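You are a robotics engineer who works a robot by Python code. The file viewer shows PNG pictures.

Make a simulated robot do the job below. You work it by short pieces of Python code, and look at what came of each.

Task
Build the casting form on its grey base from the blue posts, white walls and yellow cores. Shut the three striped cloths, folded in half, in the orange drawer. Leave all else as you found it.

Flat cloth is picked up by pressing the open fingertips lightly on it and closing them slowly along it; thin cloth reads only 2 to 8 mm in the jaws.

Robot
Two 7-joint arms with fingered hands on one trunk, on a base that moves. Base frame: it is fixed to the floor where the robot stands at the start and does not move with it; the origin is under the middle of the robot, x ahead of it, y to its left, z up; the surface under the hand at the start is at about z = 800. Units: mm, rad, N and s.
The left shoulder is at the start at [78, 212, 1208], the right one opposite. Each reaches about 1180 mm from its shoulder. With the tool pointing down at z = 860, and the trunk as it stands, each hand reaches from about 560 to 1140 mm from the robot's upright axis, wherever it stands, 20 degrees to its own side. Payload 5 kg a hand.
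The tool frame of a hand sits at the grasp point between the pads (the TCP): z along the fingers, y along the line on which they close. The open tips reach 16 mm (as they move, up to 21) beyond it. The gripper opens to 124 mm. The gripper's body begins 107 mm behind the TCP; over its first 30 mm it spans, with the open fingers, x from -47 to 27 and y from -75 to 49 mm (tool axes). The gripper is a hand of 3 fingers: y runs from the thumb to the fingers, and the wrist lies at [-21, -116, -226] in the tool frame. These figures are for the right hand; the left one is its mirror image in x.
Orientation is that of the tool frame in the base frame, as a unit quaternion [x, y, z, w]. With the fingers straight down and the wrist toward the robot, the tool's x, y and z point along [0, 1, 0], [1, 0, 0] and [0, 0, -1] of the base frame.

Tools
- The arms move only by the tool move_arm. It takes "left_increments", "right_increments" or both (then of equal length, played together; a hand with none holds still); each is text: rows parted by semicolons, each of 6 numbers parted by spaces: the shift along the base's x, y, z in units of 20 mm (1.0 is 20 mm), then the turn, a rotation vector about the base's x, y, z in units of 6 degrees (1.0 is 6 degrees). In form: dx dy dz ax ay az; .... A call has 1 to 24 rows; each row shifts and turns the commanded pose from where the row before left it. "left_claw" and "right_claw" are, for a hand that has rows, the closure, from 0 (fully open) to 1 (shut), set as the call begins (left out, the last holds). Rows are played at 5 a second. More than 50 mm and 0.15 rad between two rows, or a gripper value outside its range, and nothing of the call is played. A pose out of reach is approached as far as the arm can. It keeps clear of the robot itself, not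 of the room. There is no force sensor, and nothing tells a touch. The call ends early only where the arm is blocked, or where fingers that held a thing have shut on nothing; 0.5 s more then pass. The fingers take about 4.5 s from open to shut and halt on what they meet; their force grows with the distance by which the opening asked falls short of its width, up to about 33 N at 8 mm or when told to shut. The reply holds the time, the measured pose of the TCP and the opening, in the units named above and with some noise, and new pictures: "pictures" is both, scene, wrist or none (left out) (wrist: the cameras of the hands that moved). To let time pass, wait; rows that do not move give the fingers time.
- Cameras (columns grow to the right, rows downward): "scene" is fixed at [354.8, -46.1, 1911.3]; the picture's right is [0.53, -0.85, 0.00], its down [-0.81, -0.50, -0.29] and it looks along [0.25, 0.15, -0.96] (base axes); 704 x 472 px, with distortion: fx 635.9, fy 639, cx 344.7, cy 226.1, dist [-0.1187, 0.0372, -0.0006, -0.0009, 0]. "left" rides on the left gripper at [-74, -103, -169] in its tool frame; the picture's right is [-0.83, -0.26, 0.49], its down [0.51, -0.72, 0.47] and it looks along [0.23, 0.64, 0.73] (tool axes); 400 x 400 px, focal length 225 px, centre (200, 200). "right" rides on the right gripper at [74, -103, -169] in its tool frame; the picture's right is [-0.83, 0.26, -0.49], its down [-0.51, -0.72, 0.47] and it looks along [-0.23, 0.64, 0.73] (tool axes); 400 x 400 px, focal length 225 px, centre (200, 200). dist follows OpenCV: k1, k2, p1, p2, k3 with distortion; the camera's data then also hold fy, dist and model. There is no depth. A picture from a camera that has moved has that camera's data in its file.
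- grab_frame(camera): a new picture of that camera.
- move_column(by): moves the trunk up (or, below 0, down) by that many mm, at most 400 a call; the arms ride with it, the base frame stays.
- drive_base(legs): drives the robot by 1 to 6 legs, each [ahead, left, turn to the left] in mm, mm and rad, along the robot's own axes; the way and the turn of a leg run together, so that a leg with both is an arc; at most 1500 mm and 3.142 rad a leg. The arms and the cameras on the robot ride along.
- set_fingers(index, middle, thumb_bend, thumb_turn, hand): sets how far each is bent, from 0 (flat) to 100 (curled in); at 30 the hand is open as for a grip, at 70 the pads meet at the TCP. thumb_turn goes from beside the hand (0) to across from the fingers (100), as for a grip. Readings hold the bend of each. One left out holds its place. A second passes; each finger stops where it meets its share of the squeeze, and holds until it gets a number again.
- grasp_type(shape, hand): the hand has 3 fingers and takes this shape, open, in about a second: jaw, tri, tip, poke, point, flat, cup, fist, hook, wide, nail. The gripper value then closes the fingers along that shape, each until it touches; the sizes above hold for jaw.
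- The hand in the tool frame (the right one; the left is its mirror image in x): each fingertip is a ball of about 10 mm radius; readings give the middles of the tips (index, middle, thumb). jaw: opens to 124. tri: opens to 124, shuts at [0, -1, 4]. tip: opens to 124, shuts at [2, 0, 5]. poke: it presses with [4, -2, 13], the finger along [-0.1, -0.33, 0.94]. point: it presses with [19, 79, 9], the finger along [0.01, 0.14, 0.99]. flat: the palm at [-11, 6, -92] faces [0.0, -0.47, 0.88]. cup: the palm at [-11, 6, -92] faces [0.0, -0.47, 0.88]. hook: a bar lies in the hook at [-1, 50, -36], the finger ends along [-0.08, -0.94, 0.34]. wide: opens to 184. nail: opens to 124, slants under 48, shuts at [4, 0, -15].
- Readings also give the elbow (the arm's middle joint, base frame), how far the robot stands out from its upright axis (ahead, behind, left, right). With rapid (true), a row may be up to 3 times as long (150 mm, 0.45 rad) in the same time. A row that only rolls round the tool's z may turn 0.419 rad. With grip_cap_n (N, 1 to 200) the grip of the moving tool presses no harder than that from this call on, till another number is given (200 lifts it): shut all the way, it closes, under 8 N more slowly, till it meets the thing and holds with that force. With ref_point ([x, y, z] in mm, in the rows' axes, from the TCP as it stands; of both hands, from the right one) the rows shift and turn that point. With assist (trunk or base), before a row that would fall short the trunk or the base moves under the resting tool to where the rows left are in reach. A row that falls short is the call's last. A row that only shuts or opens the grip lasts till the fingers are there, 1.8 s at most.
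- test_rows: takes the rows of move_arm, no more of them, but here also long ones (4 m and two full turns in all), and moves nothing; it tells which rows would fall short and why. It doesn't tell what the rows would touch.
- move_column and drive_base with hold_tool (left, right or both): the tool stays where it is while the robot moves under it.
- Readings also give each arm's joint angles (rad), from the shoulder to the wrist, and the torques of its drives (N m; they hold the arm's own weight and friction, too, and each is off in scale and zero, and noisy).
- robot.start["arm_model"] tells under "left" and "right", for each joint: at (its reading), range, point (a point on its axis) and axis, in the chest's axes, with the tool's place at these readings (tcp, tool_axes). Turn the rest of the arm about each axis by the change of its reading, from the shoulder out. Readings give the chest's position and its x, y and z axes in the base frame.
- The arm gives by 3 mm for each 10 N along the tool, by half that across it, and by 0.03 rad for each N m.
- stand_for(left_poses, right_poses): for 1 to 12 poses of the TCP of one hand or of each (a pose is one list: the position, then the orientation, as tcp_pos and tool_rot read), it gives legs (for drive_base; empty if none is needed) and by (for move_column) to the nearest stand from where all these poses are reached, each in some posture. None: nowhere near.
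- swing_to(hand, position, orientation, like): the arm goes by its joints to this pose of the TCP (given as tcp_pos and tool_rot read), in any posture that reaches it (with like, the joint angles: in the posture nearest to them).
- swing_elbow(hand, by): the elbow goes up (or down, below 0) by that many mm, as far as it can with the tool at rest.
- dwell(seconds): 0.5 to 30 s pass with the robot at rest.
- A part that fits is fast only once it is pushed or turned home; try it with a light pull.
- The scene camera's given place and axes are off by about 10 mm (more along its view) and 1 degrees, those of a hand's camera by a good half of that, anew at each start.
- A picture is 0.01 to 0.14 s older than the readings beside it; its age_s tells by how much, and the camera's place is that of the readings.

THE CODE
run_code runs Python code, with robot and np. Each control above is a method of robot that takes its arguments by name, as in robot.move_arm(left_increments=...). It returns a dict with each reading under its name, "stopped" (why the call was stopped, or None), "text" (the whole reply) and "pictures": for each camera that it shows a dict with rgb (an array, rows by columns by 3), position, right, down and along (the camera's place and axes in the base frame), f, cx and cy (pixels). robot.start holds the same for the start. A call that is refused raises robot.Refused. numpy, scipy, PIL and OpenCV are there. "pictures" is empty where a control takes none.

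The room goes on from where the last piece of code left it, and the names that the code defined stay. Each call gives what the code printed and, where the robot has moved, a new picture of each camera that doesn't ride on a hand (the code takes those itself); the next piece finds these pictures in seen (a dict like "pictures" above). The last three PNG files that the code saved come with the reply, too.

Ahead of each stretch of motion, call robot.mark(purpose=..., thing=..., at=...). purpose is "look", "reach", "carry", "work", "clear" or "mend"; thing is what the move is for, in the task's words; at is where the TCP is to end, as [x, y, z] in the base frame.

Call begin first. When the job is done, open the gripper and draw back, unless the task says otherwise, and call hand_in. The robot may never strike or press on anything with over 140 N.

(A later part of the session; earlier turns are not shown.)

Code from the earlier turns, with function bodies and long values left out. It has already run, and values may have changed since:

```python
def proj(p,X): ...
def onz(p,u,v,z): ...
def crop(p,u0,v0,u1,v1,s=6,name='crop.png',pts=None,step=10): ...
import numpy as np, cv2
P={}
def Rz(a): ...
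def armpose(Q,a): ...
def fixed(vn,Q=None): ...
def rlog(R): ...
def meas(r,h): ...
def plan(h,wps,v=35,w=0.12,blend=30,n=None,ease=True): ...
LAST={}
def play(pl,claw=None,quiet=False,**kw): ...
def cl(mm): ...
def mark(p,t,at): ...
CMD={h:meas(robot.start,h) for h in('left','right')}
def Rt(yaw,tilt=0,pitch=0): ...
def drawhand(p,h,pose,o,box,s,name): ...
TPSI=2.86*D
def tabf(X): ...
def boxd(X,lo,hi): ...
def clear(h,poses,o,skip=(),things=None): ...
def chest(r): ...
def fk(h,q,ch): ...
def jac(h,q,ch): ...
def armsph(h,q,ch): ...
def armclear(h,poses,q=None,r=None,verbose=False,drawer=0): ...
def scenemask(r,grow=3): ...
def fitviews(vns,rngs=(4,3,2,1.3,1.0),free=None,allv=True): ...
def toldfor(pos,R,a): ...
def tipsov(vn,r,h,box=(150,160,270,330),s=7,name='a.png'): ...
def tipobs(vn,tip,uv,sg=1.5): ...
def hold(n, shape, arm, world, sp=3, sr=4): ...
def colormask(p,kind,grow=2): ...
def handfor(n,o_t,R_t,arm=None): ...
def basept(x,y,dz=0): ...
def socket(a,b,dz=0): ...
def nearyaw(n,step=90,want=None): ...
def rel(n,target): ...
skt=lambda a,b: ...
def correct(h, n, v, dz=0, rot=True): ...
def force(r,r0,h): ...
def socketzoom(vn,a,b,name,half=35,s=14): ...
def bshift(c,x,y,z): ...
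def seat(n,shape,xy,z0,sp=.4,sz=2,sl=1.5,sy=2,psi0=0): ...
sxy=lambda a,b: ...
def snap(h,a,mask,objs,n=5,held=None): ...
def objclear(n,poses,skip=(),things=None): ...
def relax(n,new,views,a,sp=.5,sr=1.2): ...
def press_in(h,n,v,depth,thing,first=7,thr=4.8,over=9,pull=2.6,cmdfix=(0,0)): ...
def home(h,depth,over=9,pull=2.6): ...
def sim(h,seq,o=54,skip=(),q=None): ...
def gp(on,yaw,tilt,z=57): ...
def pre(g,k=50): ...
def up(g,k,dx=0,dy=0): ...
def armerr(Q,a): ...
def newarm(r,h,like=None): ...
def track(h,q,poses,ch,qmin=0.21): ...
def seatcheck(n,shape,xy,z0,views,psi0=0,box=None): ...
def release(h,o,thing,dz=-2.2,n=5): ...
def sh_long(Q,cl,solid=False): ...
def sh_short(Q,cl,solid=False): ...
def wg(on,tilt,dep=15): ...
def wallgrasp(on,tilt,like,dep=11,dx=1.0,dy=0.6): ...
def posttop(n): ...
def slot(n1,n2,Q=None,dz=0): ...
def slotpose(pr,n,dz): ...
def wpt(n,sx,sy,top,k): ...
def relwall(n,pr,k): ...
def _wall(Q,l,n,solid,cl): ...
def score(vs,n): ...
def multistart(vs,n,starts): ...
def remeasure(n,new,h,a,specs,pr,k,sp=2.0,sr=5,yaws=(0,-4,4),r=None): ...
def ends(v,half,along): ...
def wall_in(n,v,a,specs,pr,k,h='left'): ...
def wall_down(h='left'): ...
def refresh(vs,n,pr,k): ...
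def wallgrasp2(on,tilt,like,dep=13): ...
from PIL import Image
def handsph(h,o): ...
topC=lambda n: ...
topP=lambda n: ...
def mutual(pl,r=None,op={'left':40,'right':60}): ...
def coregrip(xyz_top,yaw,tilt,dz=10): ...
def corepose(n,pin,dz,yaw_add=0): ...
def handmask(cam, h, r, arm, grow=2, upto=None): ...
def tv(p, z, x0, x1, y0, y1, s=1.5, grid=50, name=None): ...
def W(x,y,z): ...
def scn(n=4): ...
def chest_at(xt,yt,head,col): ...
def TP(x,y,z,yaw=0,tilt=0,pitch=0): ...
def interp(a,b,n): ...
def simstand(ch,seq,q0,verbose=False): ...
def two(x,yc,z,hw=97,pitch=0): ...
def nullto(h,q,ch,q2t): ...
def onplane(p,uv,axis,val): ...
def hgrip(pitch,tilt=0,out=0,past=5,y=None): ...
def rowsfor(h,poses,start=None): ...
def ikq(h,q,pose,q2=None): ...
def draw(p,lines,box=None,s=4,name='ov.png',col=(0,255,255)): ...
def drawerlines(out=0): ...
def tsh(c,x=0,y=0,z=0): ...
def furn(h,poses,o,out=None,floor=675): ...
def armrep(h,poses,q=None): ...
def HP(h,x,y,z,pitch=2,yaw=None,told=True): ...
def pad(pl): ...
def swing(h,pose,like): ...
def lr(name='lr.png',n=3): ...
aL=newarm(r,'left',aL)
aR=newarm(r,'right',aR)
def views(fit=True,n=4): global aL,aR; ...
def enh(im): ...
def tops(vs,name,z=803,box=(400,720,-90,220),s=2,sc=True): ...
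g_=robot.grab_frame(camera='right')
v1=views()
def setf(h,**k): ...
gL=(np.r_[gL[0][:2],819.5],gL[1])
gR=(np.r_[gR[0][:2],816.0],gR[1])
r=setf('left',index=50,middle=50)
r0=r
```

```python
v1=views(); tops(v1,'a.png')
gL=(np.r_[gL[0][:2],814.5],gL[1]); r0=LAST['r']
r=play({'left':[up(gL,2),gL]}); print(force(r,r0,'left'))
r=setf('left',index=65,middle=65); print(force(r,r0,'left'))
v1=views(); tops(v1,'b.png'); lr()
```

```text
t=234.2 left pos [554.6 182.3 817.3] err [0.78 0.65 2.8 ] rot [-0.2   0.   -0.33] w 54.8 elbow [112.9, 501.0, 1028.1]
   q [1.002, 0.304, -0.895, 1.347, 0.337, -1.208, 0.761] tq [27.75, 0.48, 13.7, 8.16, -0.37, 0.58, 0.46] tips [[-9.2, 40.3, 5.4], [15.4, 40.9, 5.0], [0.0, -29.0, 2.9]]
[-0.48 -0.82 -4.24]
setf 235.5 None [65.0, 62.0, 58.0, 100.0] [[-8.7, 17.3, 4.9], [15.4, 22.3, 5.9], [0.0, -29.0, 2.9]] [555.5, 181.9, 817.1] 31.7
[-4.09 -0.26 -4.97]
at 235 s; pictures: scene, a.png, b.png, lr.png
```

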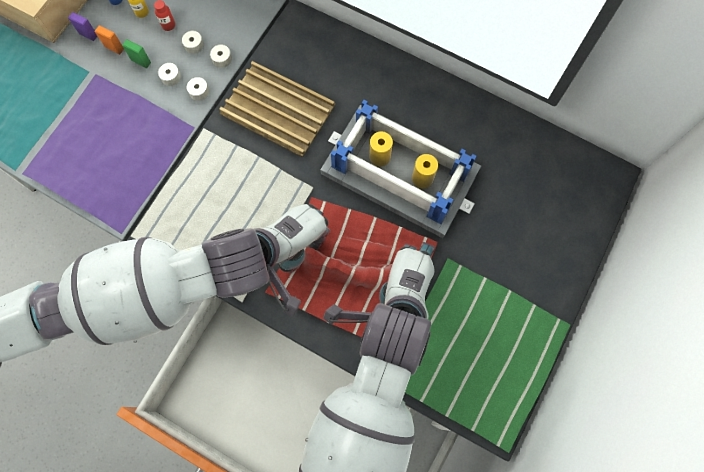

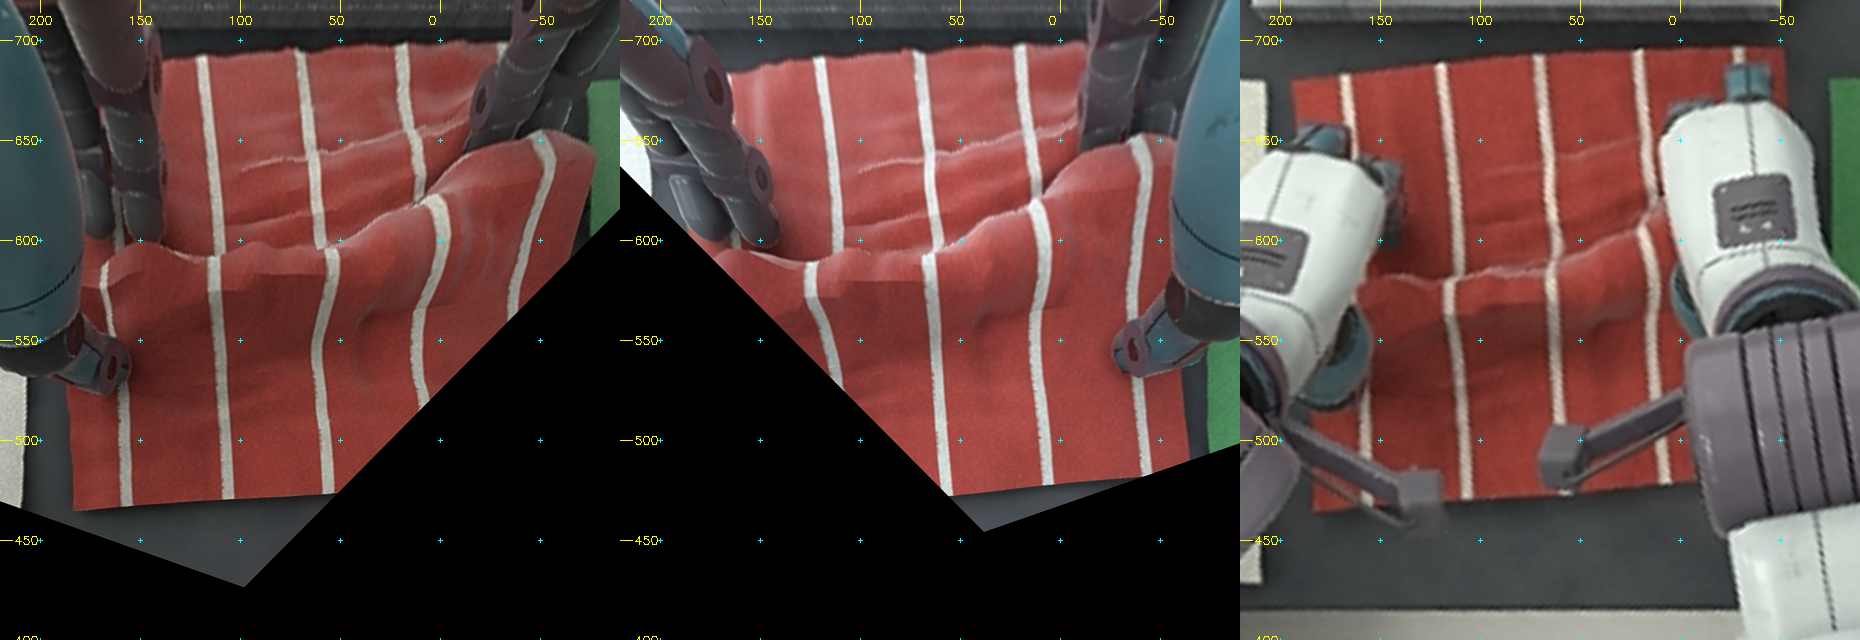

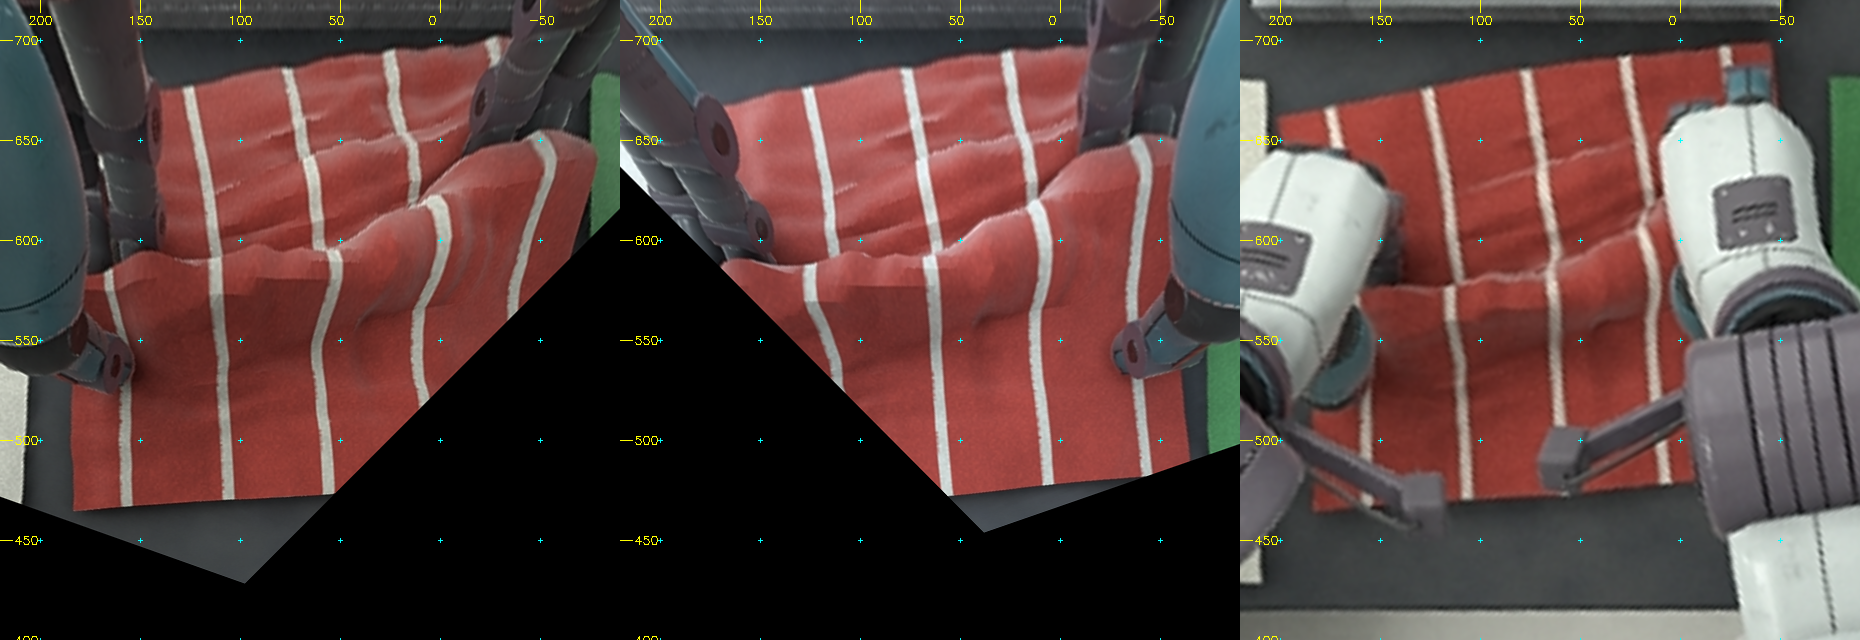

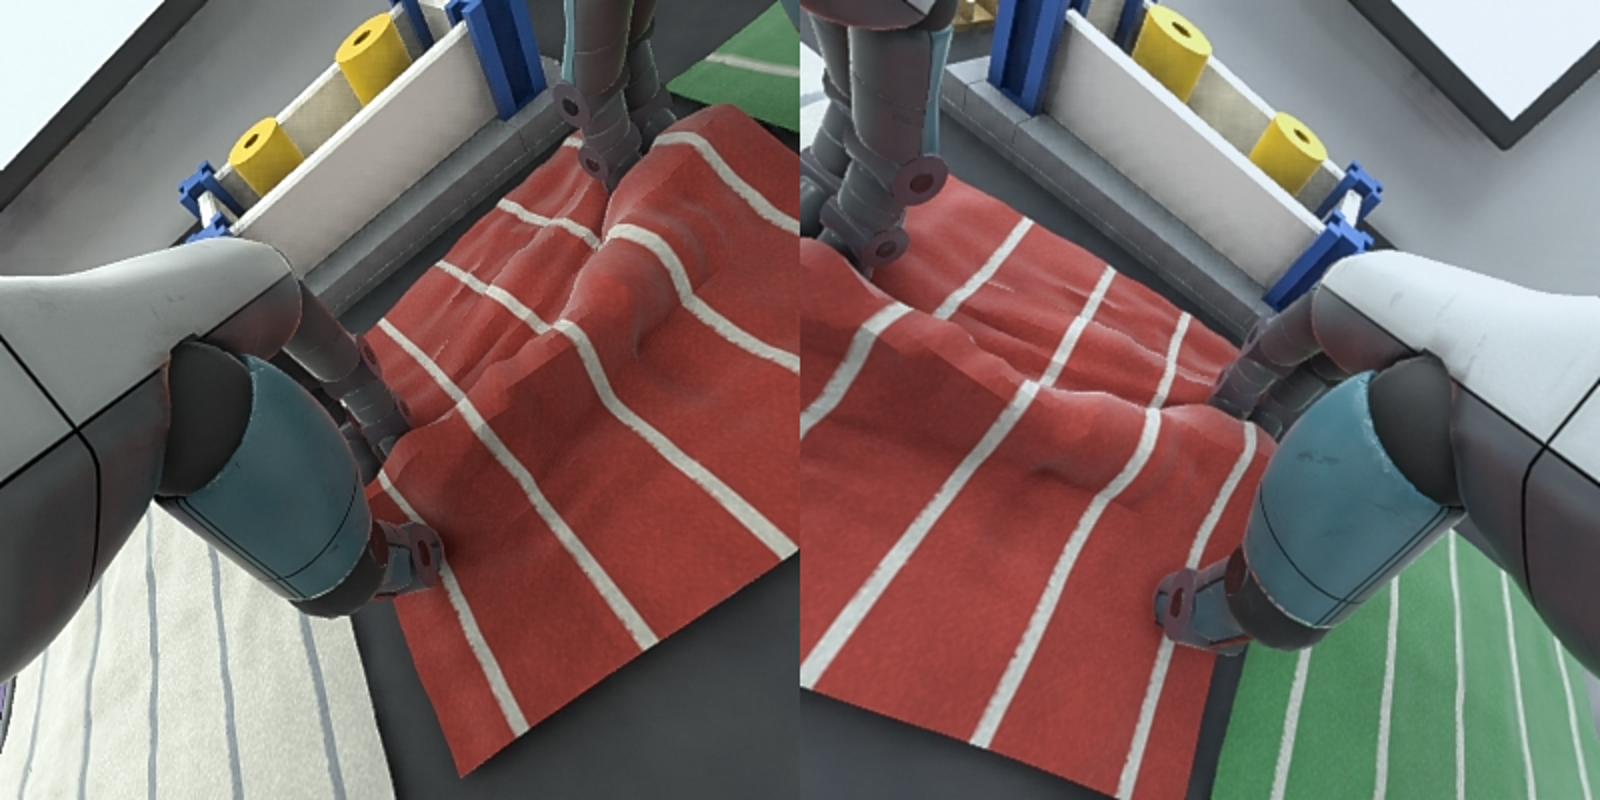

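```python
gL=HP('left',568,158,822,0.5); gL=(np.r_[gL[0][:2],818.6],gL[1])
gR=HP('right',593,-28,822,0.5); gR=(np.r_[gR[0][:2],815.8],gR[1])
mark('reach','red striped cloth',gR[0])
r=play({'left':[up(CMD['left'],4.3),gL],'right':[up(CMD['right'],0),gR]},quiet=True)
r=play({'left':[gL]*4,'right':[gR]*4},{'left':1.0,'right':1.0},grip_cap_n=14)
print(r['left_bend'],r['right_bend'])
v1=views(); tops(v1,'b.png'); lr()
```

```text
t=240.7 left pos [559.2 181.9 818.4] err [ 0.39  0.   -0.2 ] rot [-0.28  0.24 -0.09] w 0.0 elbow [111.0, 502.0, 1025.1]
   q [0.995, 0.307, -0.897, 1.358, 0.3, -1.183, 0.782] tq [29.96, 0.64, 15.84, 9.03, -0.76, 0.8, 0.39] tips [[-8.6, 3.1, 4.6], [16.3, 3.2, 4.3], [-0.1, -15.9, 4.0]]
t=240.7 right pos [593.5   5.4 816.5] err [-0.09  0.43  0.7 ] rot [-0.03  0.21  0.07] w 0.0 elbow [52.0, -128.0, 987.1]
   q [0.867, 0.218, -0.386, 1.244, 0.34, -1.119, 0.098] tq [38.04, 1.73, 6.74, 17.74, -0.74, 1.26, -0.18] tips [[8.6, 4.3, 4.5], [-16.7, 3.2, 4.9], [0.6, -15.3, 3.3]]
[70.0, 71.0, 68.0, 100.0] [70.0, 71.0, 70.0, 100.0]
at 241 s; pictures: scene, b.png, lr.png
```

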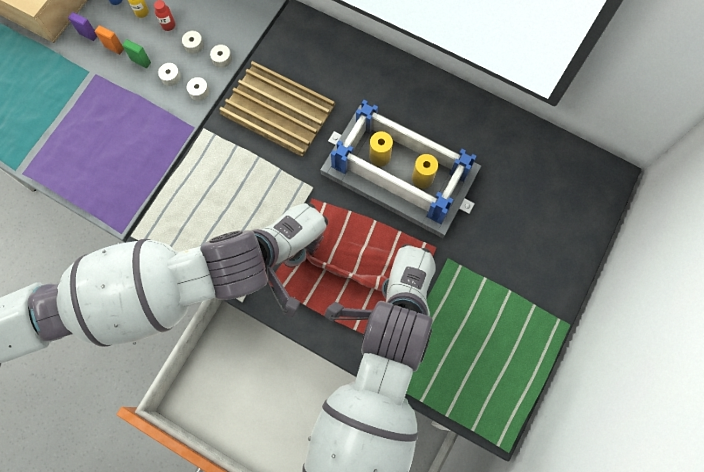

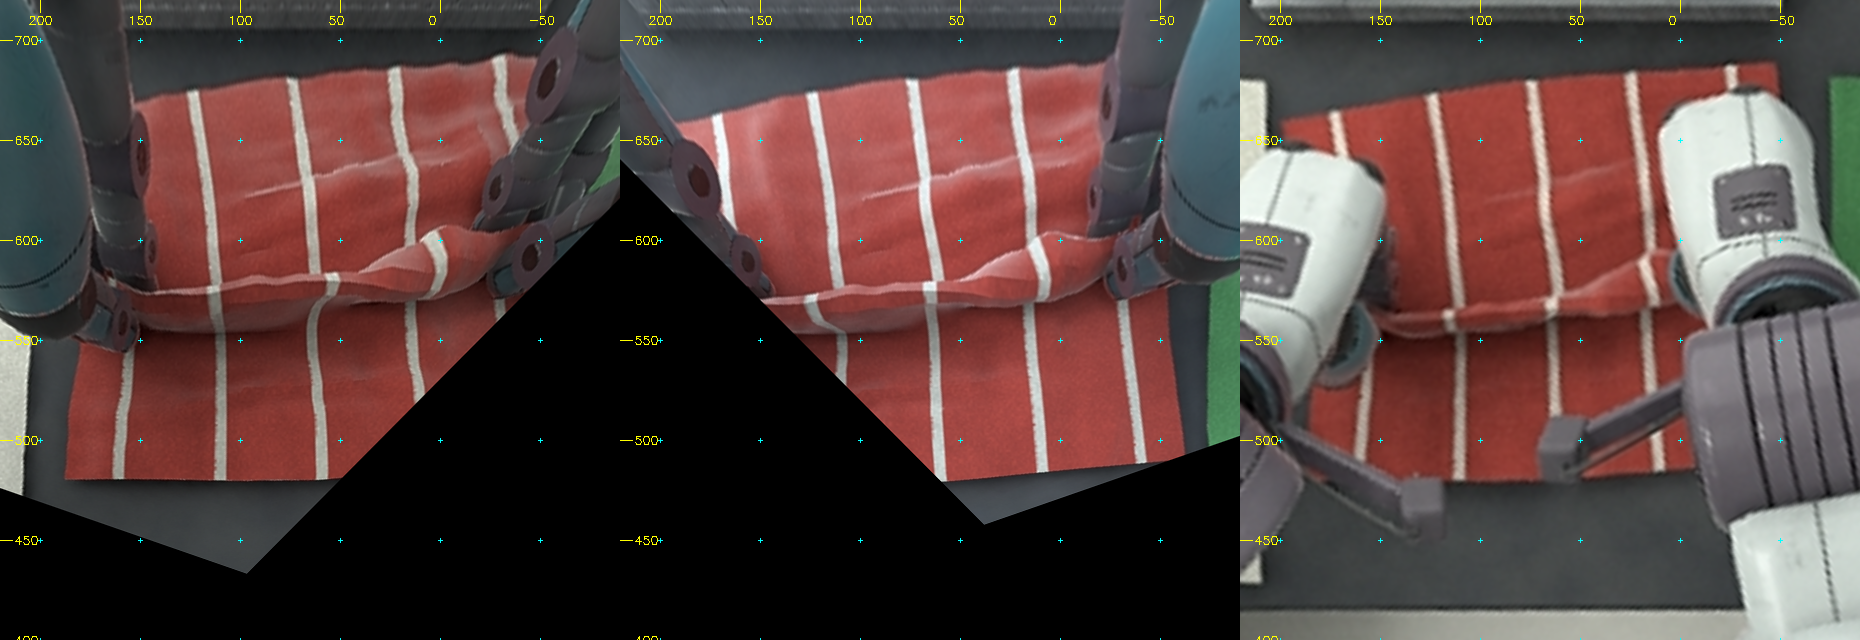

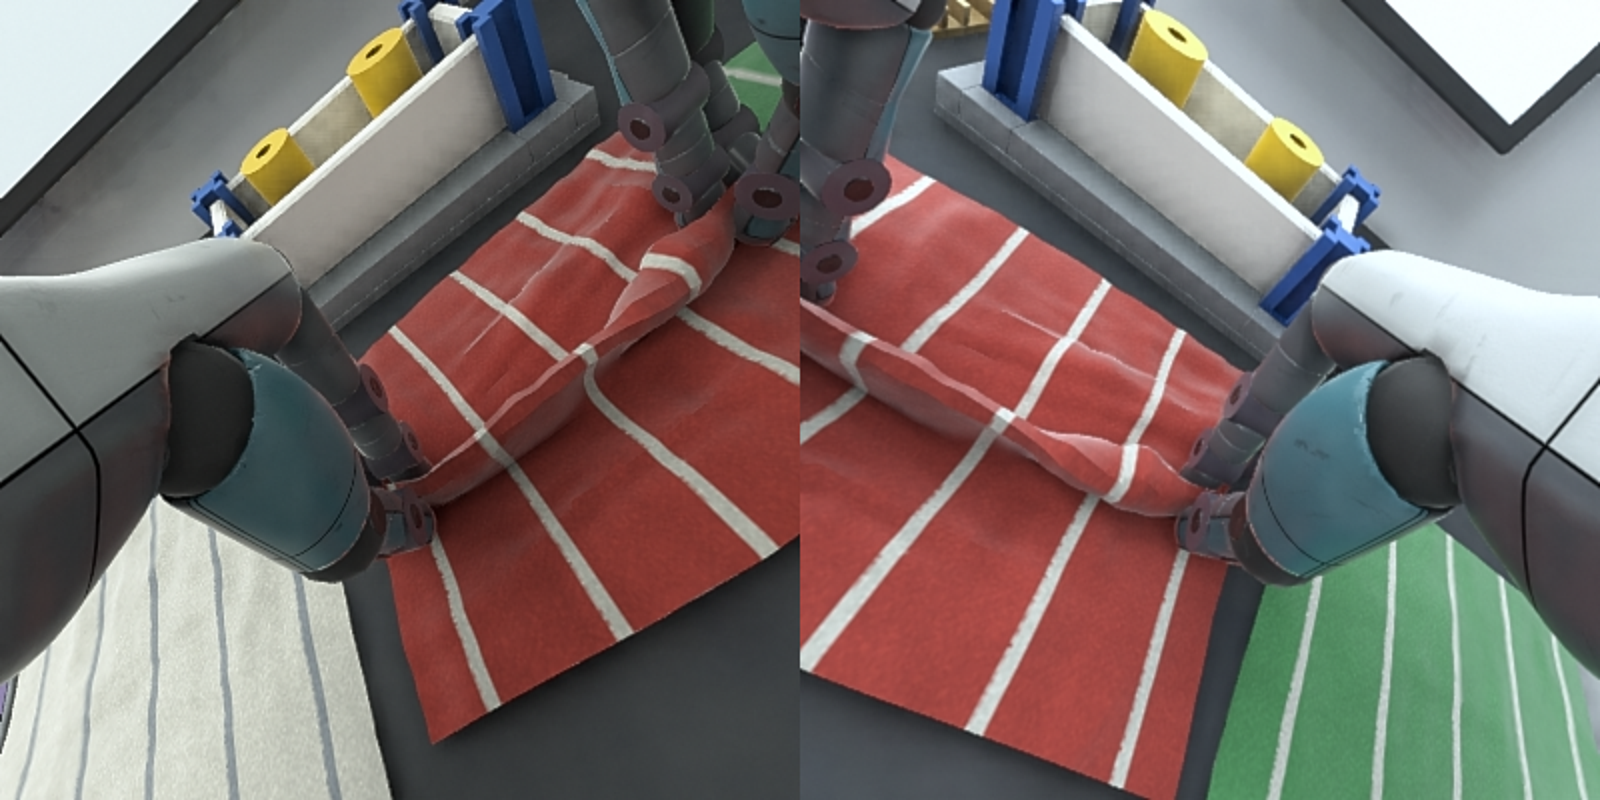

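```python
def HH(x,yc,z,hw=93,pitch=0.5,dx=0): return {'left':HP('left',x+dx,yc+hw,z,pitch),'right':HP('right',x-dx,yc-hw,z,pitch)}
def plan2(wps,v=25,blend=30,**k):
    pl={h:plan(h,[w[h] for w in wps],v=v,blend=blend,**k) for h in('left','right')}
    n=max(len(p_) for p_ in pl.values()); return {h:plan(h,[w[h] for w in wps],n=n,blend=blend,**k) for h in('left','right')}
pl=plan2([HH(578,65,865,dx=-8),HH(560,66,925,dx=-3),HH(520,66,952)],v=18)
print(len(pl['left']),mutual(pl,op={'left':5,'right':5})); armrep('right',pl['right']); armrep('left',pl['left'])
mark('carry','red striped cloth',HP('right',250,-27,695)[0])
r=play(pl); lr()
```

```text
11 [19, 18, 17, 16, 15, 14, 14, 14, 14, 14, 14]
right wall 78 drawer 150 table 160 qlim 56 maxstep 0.05 ik 0 q [ 0.82  0.3  -0.34  1.66  0.37 -1.45  0.19] elbow [  21. -166.  982.]
left wall 454 drawer 212 table 172 qlim 53 maxstep 0.05 ik 0 q [ 1.05  0.37 -0.85  1.67  0.36 -1.48  0.81] elbow [ 148.  527. 1049.]
t=244.0 left pos [510.7 180.3 953.6] err [-0.12 -0.2  -0.28] rot [-0.2   0.15 -0.01] w 0.0 elbow [122.0, 534.1, 1050.9]
   q [1.044, 0.375, -0.853, 1.665, 0.37, -1.473, 0.815] tq [30.01, 1.38, 18.36, 8.63, -0.98, 0.87, 0.48] tips [[-8.6, 3.1, 4.6], [16.3, 3.2, 4.3], [-0.1, -15.9, 4.0]]
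t=244.0 right pos [521.3   2.1 949.1] err [ 0.66 -0.23 -1.11] rot [-0.1   0.12  0.07] w 0.0 elbow [28.9, -163.9, 982.0]
   q [0.82, 0.295, -0.344, 1.651, 0.368, -1.447, 0.183] tq [36.93, 1.95, 7.57, 17.3, -0.64, 1.79, -0.22] tips [[8.6, 4.3, 4.5], [-16.4, 1.0, 3.9], [1.0, -14.4, 4.6]]
at 244 s; pictures: scene, lr.png
```

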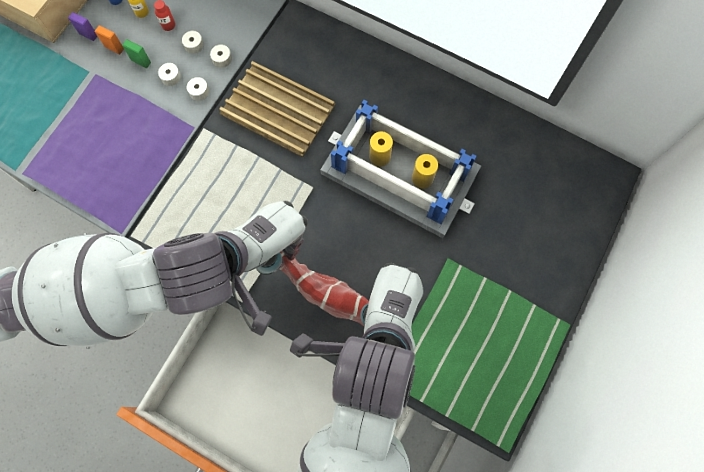

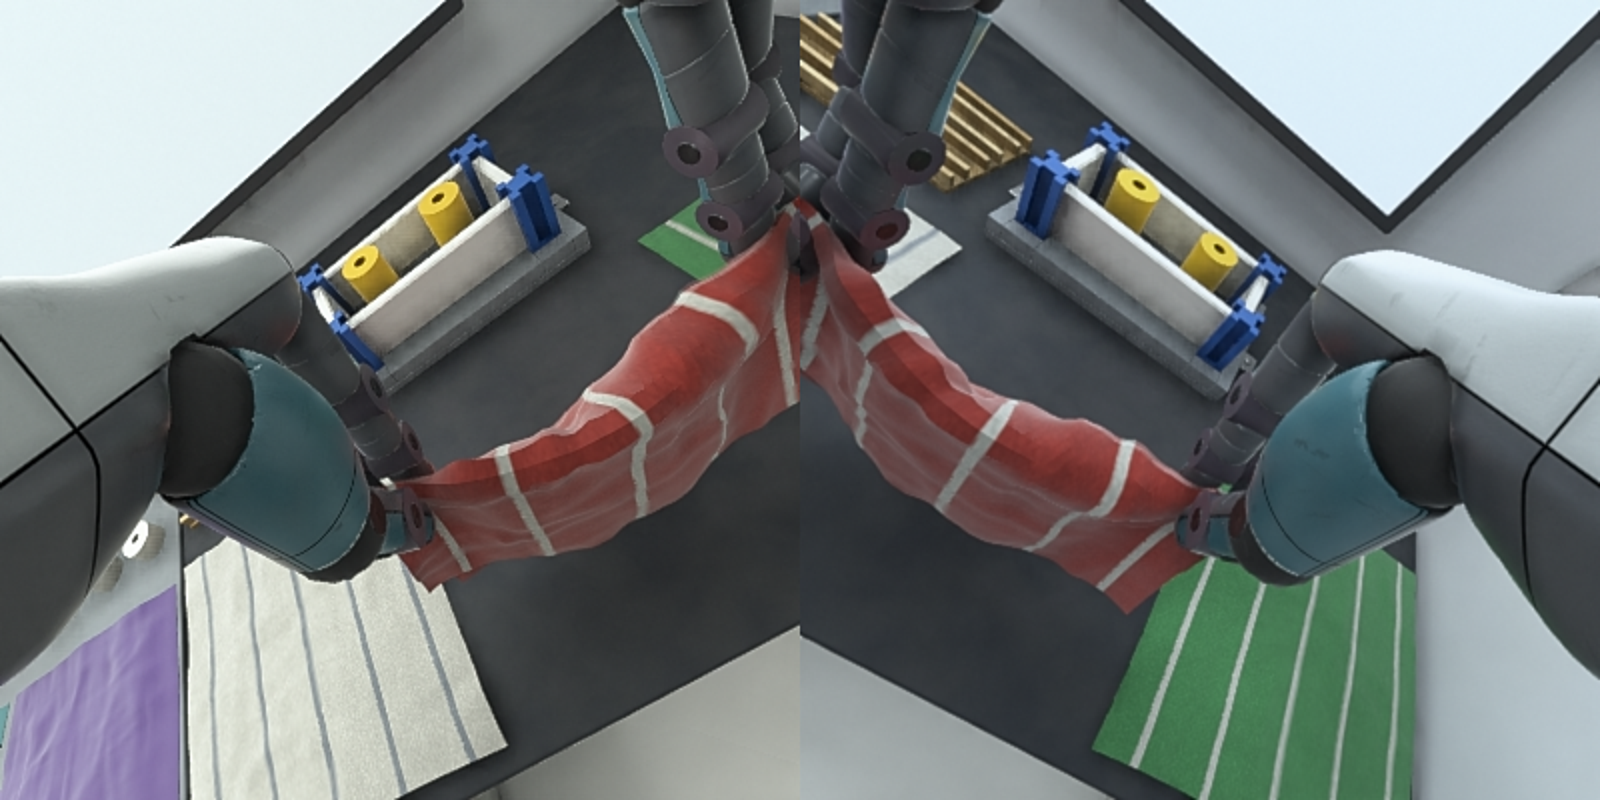

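```python
vL,vR=views(); sd=fitviews([vL,vR],free=[aL,aR],rngs=(3,2,1.5,1),allv=False); print(tabf(armpose(P,aL)[0]),tabf(armpose(P,aR)[0]))
A_=crop(fixed(vL),180,90,400,320,4,None); B_=crop(fixed(vR),0,90,220,320,4,None); Image.fromarray(np.hstack([A_,B_]).astype(np.uint8)).save('a.png')
def fv(p,x,y0,y1,z0,z1,s=3):
    H=int((z1-z0)*s);Wd=int((y1-y0)*s); zs=z1-(np.arange(H)+.5)/s; ys=y1-(np.arange(Wd)+.5)/s
    Z,Y=np.meshgrid(zs,ys,indexing='ij'); X=np.stack([np.full((H,Wd),x),Y,Z],-1)@Rz(TPSI).T; uv=proj(p,X).astype(np.float32)
    im=cv2.remap(p['rgb'].astype(np.uint8),uv[...,0],uv[...,1],cv2.INTER_CUBIC)
    for z in range(int(np.ceil(z0/20)*20),int(z1),20):
        cv2.putText(im,str(z),(2,int((z1-z)*s)+4),0,0.4,(255,255,0),1)
        for y in range(int(np.ceil(y0/50)*50),int(y1),50): cv2.drawMarker(im,(int((y1-y)*s),int((z1-z)*s)),(0,255,255),cv2.MARKER_CROSS,5,1)
    for y in range(int(np.ceil(y0/50)*50),int(y1),50): cv2.putText(im,str(y),(int((y1-y)*s)-12,12),0,0.4,(255,255,0),1)
    return im
Image.fromarray(np.hstack([fv(fixed(v_),513,-70,200,780,980) for v_ in(vL,vR)])).save('b.png')
crop(scn(4),265,235,385,335,8,'c.png')
```

```text
[519.71 158.17 952.27] [521.26 -27.03 951.99]
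at 244 s; pictures: a.png, b.png, c.png
```

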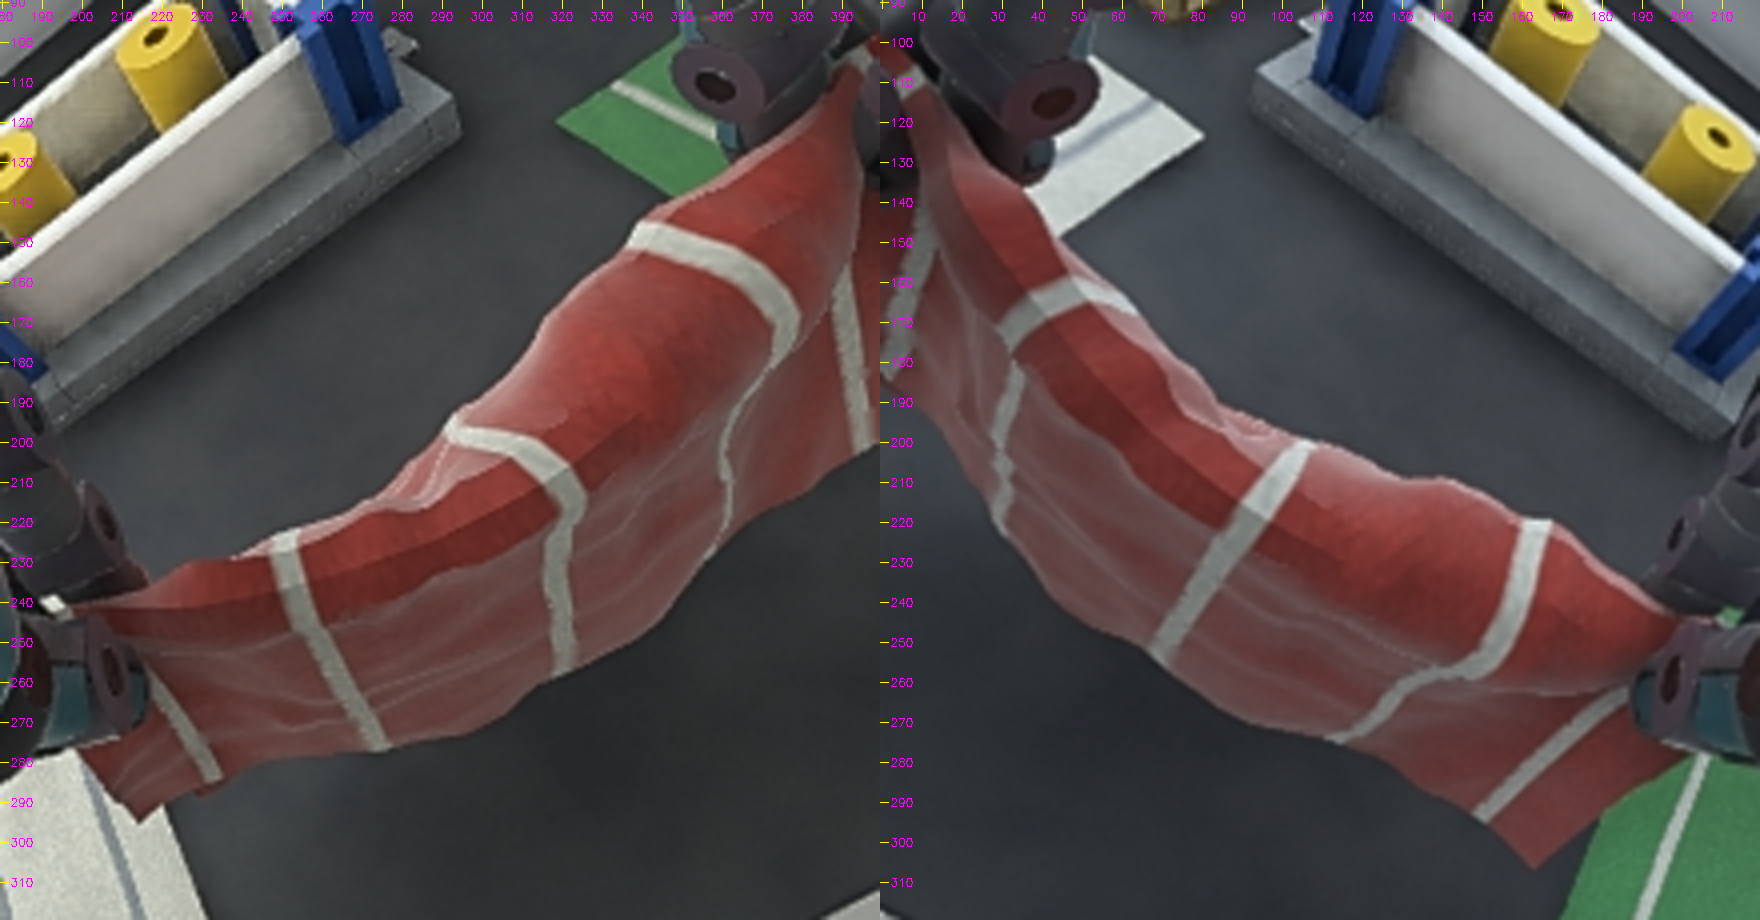

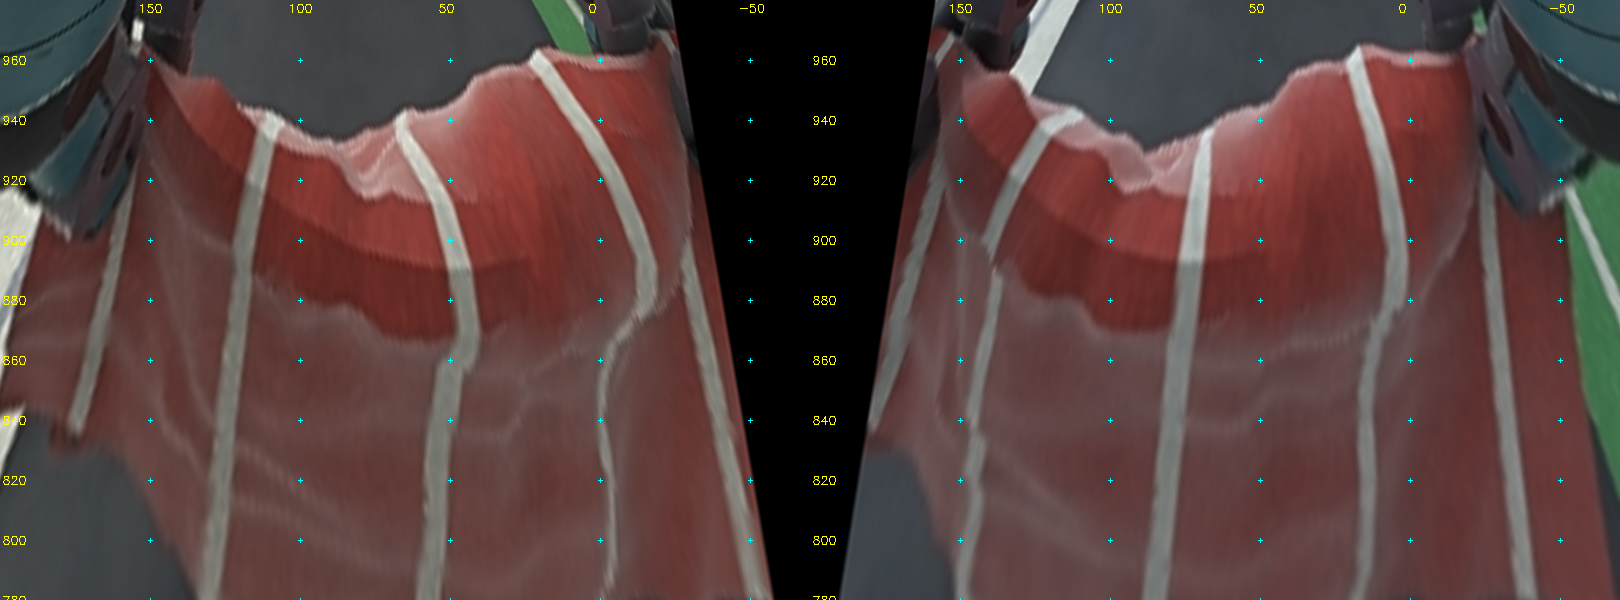

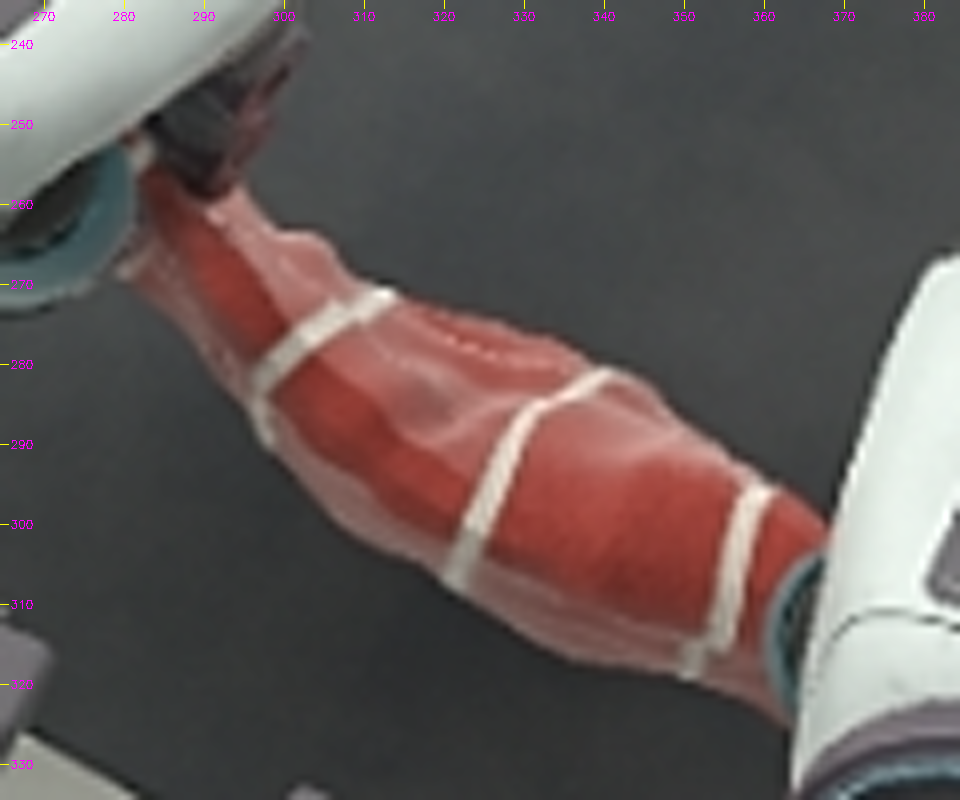

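```python
def tri2(pa,ua,pb,ub):
    oa,ob_=pa['position'],pb['position']; da=onz(pa,*ua,0)-oa; db=onz(pb,*ub,0)-ob_; da/=np.linalg.norm(da); db/=np.linalg.norm(db)
    t=np.linalg.lstsq(np.c_[da,-db],ob_-oa,rcond=None)[0]; A=oa+da*t[0]; B=ob_+db*t[1]; return tabf((A+B)/2).round(1),round(float(np.linalg.norm(A-B)),1)
pl_,pr_=fixed(vL),fixed(vR)
for ua,ub in(((232.5,284),(1,185)),((274,276.5),(30,222)),((320.5,257.5),(68.5,254.5)),((356.5,228),(113,274.5)),((395.5,201),(149.5,294.5))): print(tri2(pl_,ua,pr_,ub))
print(tri2(pl_,(319.5,209),pr_,(91.5,217.5)))
```

```text
(array([508.6, 172.3, 849.2]), 2.0)
(array([492.6, 125.1, 846.4]), 0.8)
(array([482.5,  72.5, 854.2]), 0.2)
(array([491.6,  22.8, 844.2]), 0.6)
(array([495.5, -26.5, 839.1]), 1.1)
(array([481.8,  62.7, 959.6]), 0.7)
at 244 s; pictures: none, as the robot has not moved
```

```python
def laypath(fl,yc=66,hw=96.5,x0=388,xe=260,L=108):
    k=(x0-xe)/135
    pts=[(0,L+10,0),(20,L-4,1),(45,L-16,3),(70,L-31,5),(95,58,7),(118,38,9),(135,24,10)]
    return [HH(x0-dx*k,yc,fl+z,hw,p_) for dx,z,p_ in pts]
LP=laypath(675)
pl=plan2([HH(440,66,945,96),HH(392,66,915,96.5),HH(388,66,830,96.5),LP[0]],v=24,blend=30)
sv=dict(CMD)
for h in CMD: CMD[h]=pl[h][-1]
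pl2=plan2(LP[1:],v=14,blend=8)
CMD.update(sv)
for h in('left','right'):
    print(len(pl[h]),len(pl2[h]),furn(h,pl[h],2),furn(h,pl2[h],2),furn(h,pl2[h][-1:],28)); armrep(h,pl[h]+pl2[h])
print(mutual({h:pl[h]+pl2[h] for h in pl},op={'left':5,'right':5}))
```

```text
13 13 {'top': -6} {'top': -4, 'front': 8, 'floor': 9} {'front': 5, 'floor': 7}
left wall 455 drawer 65 table 198 qlim 44 maxstep 0.06 ik 0 q [ 0.49  0.51 -1.1   1.92 -0.31 -1.23  1.23] elbow [-65. 603. 934.]
13 13 {'top': -9} {'top': -5, 'front': 7, 'floor': 5} {'front': 3, 'floor': 3}
right wall 49 drawer 61 table 195 qlim 51 maxstep 0.06 ik 0 q [ 0.04  0.4  -0.28  1.95  0.12 -0.82  0.27] elbow [-317. -186.  908.]
[15, 16, 18, 20, 21, 21, 22, 22, 22, 22, 22, 22, 21, 22, 22, 23, 23, 24, 24, 25, 25, 26, 27, 27, 27, 27]
at 244 s; pictures: none, as the robot has not moved
```

```python
def laypath(fl,yc=66,hw=96.5,x0=377,xe=244,L=108,p0=10,p1=-6,ze=25):
    k=(x0-xe)/135
    pts=[(0,L+10),(20,L-4),(45,L-16),(70,L-31),(95,58),(118,38),(135,ze)]
    return [HH(x0-dx*k,yc,fl+z,hw,p0+(p1-p0)*dx/135) for dx,z in pts]
def true(h,ps):
    t,E=armerr(P,{'left':aL,'right':aR}[h]); return [(p_[0]+t,E@p_[1]) for p_ in ps]
LP=laypath(675)
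pl=plan2([HH(440,66,948,96,4),HH(381,66,915,96.5,8),HH(377,66,840,96.5,10),LP[0]],v=24,blend=30)
sv=dict(CMD)
for h in CMD: CMD[h]=pl[h][-1]
pl2=plan2(LP[1:],v=14,blend=8)
CMD.update(sv)
for h in('left','right'):
    print(len(pl[h]),len(pl2[h]),furn(h,true(h,pl[h]),0),furn(h,true(h,pl2[h]),0),furn(h,true(h,pl2[h][-1:]),26)); armrep(h,pl[h]+pl2[h])
```

```text
13 14 {'top': 6} {'top': 9, 'front': 15, 'floor': 9} {'front': 10, 'floor': 8}
left wall 455 drawer 86 table 210 qlim 48 maxstep 0.07 ik 0 q [ 0.57  0.49 -1.06  1.91  0.04 -1.37  1.11] elbow [-31. 593. 943.]
13 14 {'top': 6} {'top': 9, 'front': 15, 'floor': 9} {'front': 10, 'floor': 8}
right wall 45 drawer 91 table 207 qlim 48 maxstep 0.07 ik 0 q [ 0.16  0.42 -0.32  1.94  0.24 -1.18  0.26] elbow [-267. -195.  906.]
at 244 s; pictures: none, as the robot has not moved
```

```python
r=play(pl); lr()
```

```text
t=247.6 left pos [367.9 177.3 794.5] err [-0.05 -0.2   0.17] rot [-0.02  0.13 -0.15] w 0.0 elbow [-7.8, 588.8, 967.9]
   q [0.703, 0.492, -1.014, 1.887, -0.058, -1.278, 1.089] tq [19.87, 3.54, 15.54, 10.57, -1.24, 0.77, 0.5] tips [[-8.6, 3.1, 4.6], [16.3, 3.2, 4.3], [-0.1, -15.9, 4.0]]
t=247.6 right pos [377.9  -8.4 788.7] err [ 0.51  0.16 -1.41] rot [ 0.    0.24 -0.15] w 0.0 elbow [-181.0, -194.0, 905.0]
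   q [0.325, 0.377, -0.302, 1.894, 0.223, -1.038, 0.236] tq [19.5, 4.7, 7.8, 19.36, -0.5, 2.23, -0.26] tips [[8.6, 4.3, 4.5], [-16.4, 1.0, 3.9], [1.0, -14.4, 4.6]]
at 248 s; pictures: scene, lr.png
```

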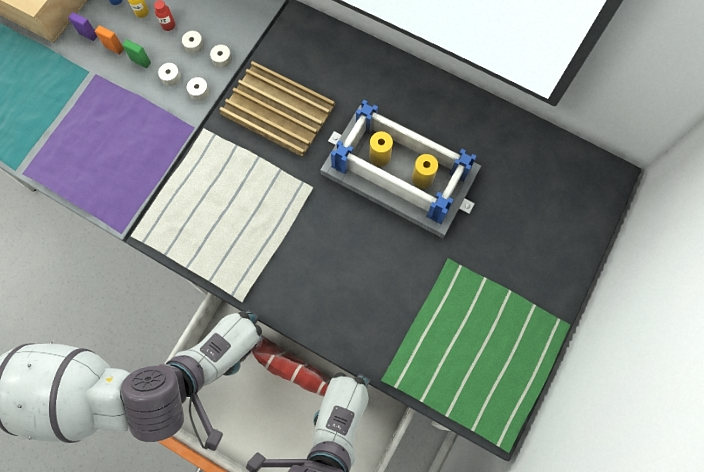

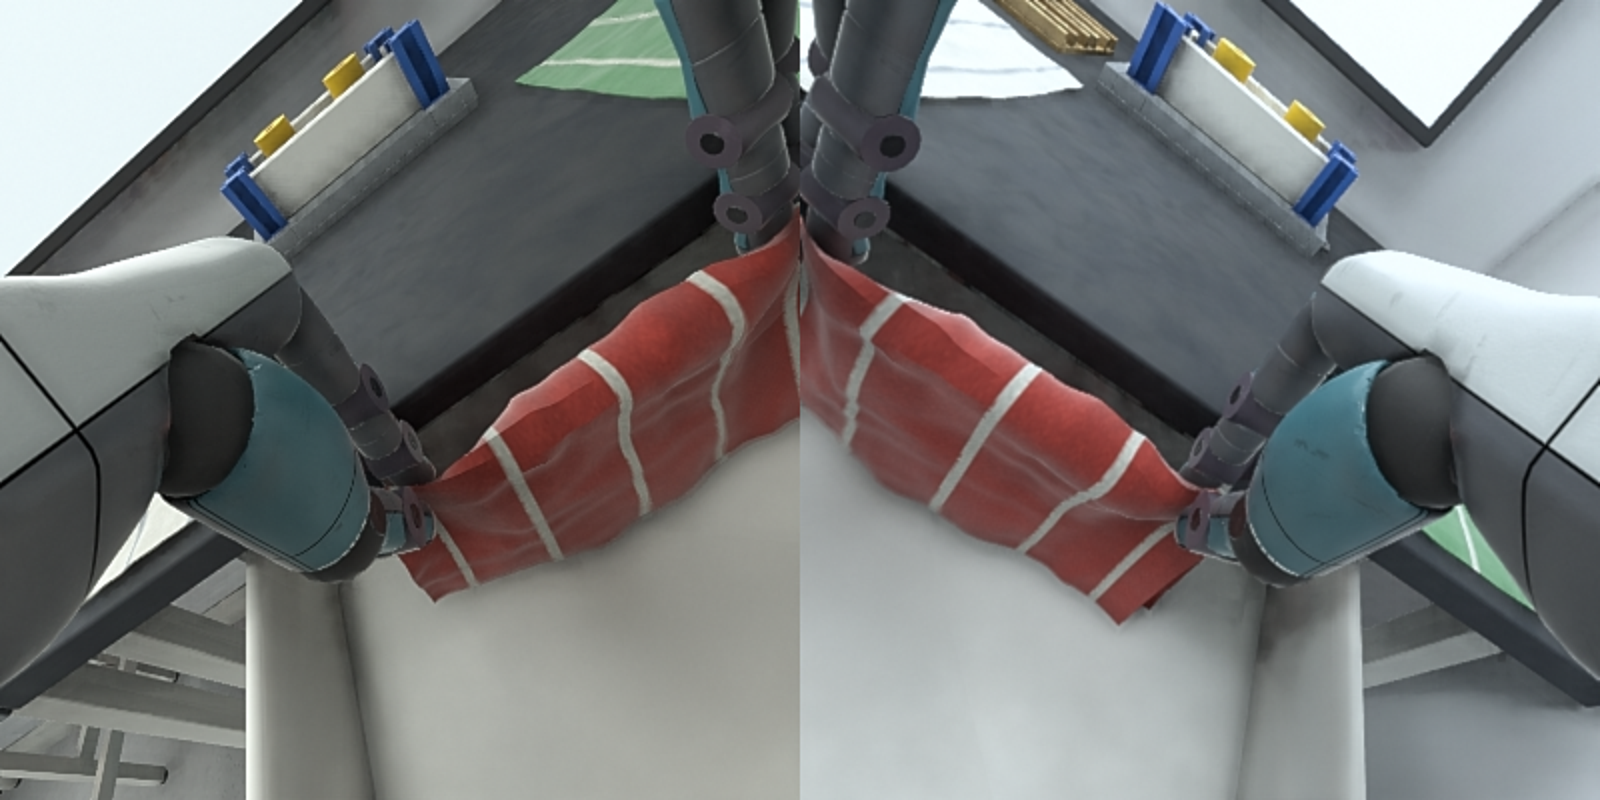

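```python
vL,vR=views(); sd=fitviews([vL,vR],free=[aL,aR],rngs=(3,2,1.5,1),allv=False); print(tabf(armpose(P,aL)[0]),tabf(armpose(P,aR)[0]))
pl_,pr_=fixed(vL),fixed(vR)
for ua,ub in(((280,280),(24,222)),((323,258),(66,256)),((361,229),(111,275))): print(tri2(pl_,ua,pr_,ub))
LP=laypath(675); pl2=plan2(LP[1:],v=14,blend=8)
r=play(pl2); lr()
```

```text
[376.16 162.69 794.34] [376.76 -30.3  792.72]
(array([358.3, 124.4, 691.6]), 2.6)
(array([357.6,  72.9, 680.5]), 1.1)
(array([364.6,  22. , 678.9]), 0.5)
t=251.6 left pos [236.4 170.4 699.8] err [ 0.48 -0.11 -0.36] rot [-0.1  -0.13  0.15] w 0.0 elbow [-63.0, 589.0, 942.1]
   q [0.567, 0.49, -1.059, 1.906, 0.037, -1.363, 1.108] tq [15.93, 2.52, 12.66, 10.99, -0.88, 0.6, 0.36] tips [[-8.6, 3.1, 4.6], [16.3, 3.2, 4.3], [-0.1, -15.9, 4.0]]
t=251.6 right pos [246.2 -15.2 694.7] err [ 0.88  0.02 -1.28] rot [-0.14  0.12 -0.24] w 0.0 elbow [-254.9, -207.1, 906.0]
   q [0.161, 0.415, -0.326, 1.932, 0.232, -1.178, 0.258] tq [13.18, 5.55, 6.16, 19.32, -0.68, 1.42, -0.12] tips [[8.6, 4.3, 4.5], [-16.4, 1.0, 3.9], [1.0, -14.4, 4.6]]
at 252 s; pictures: scene, lr.png
```

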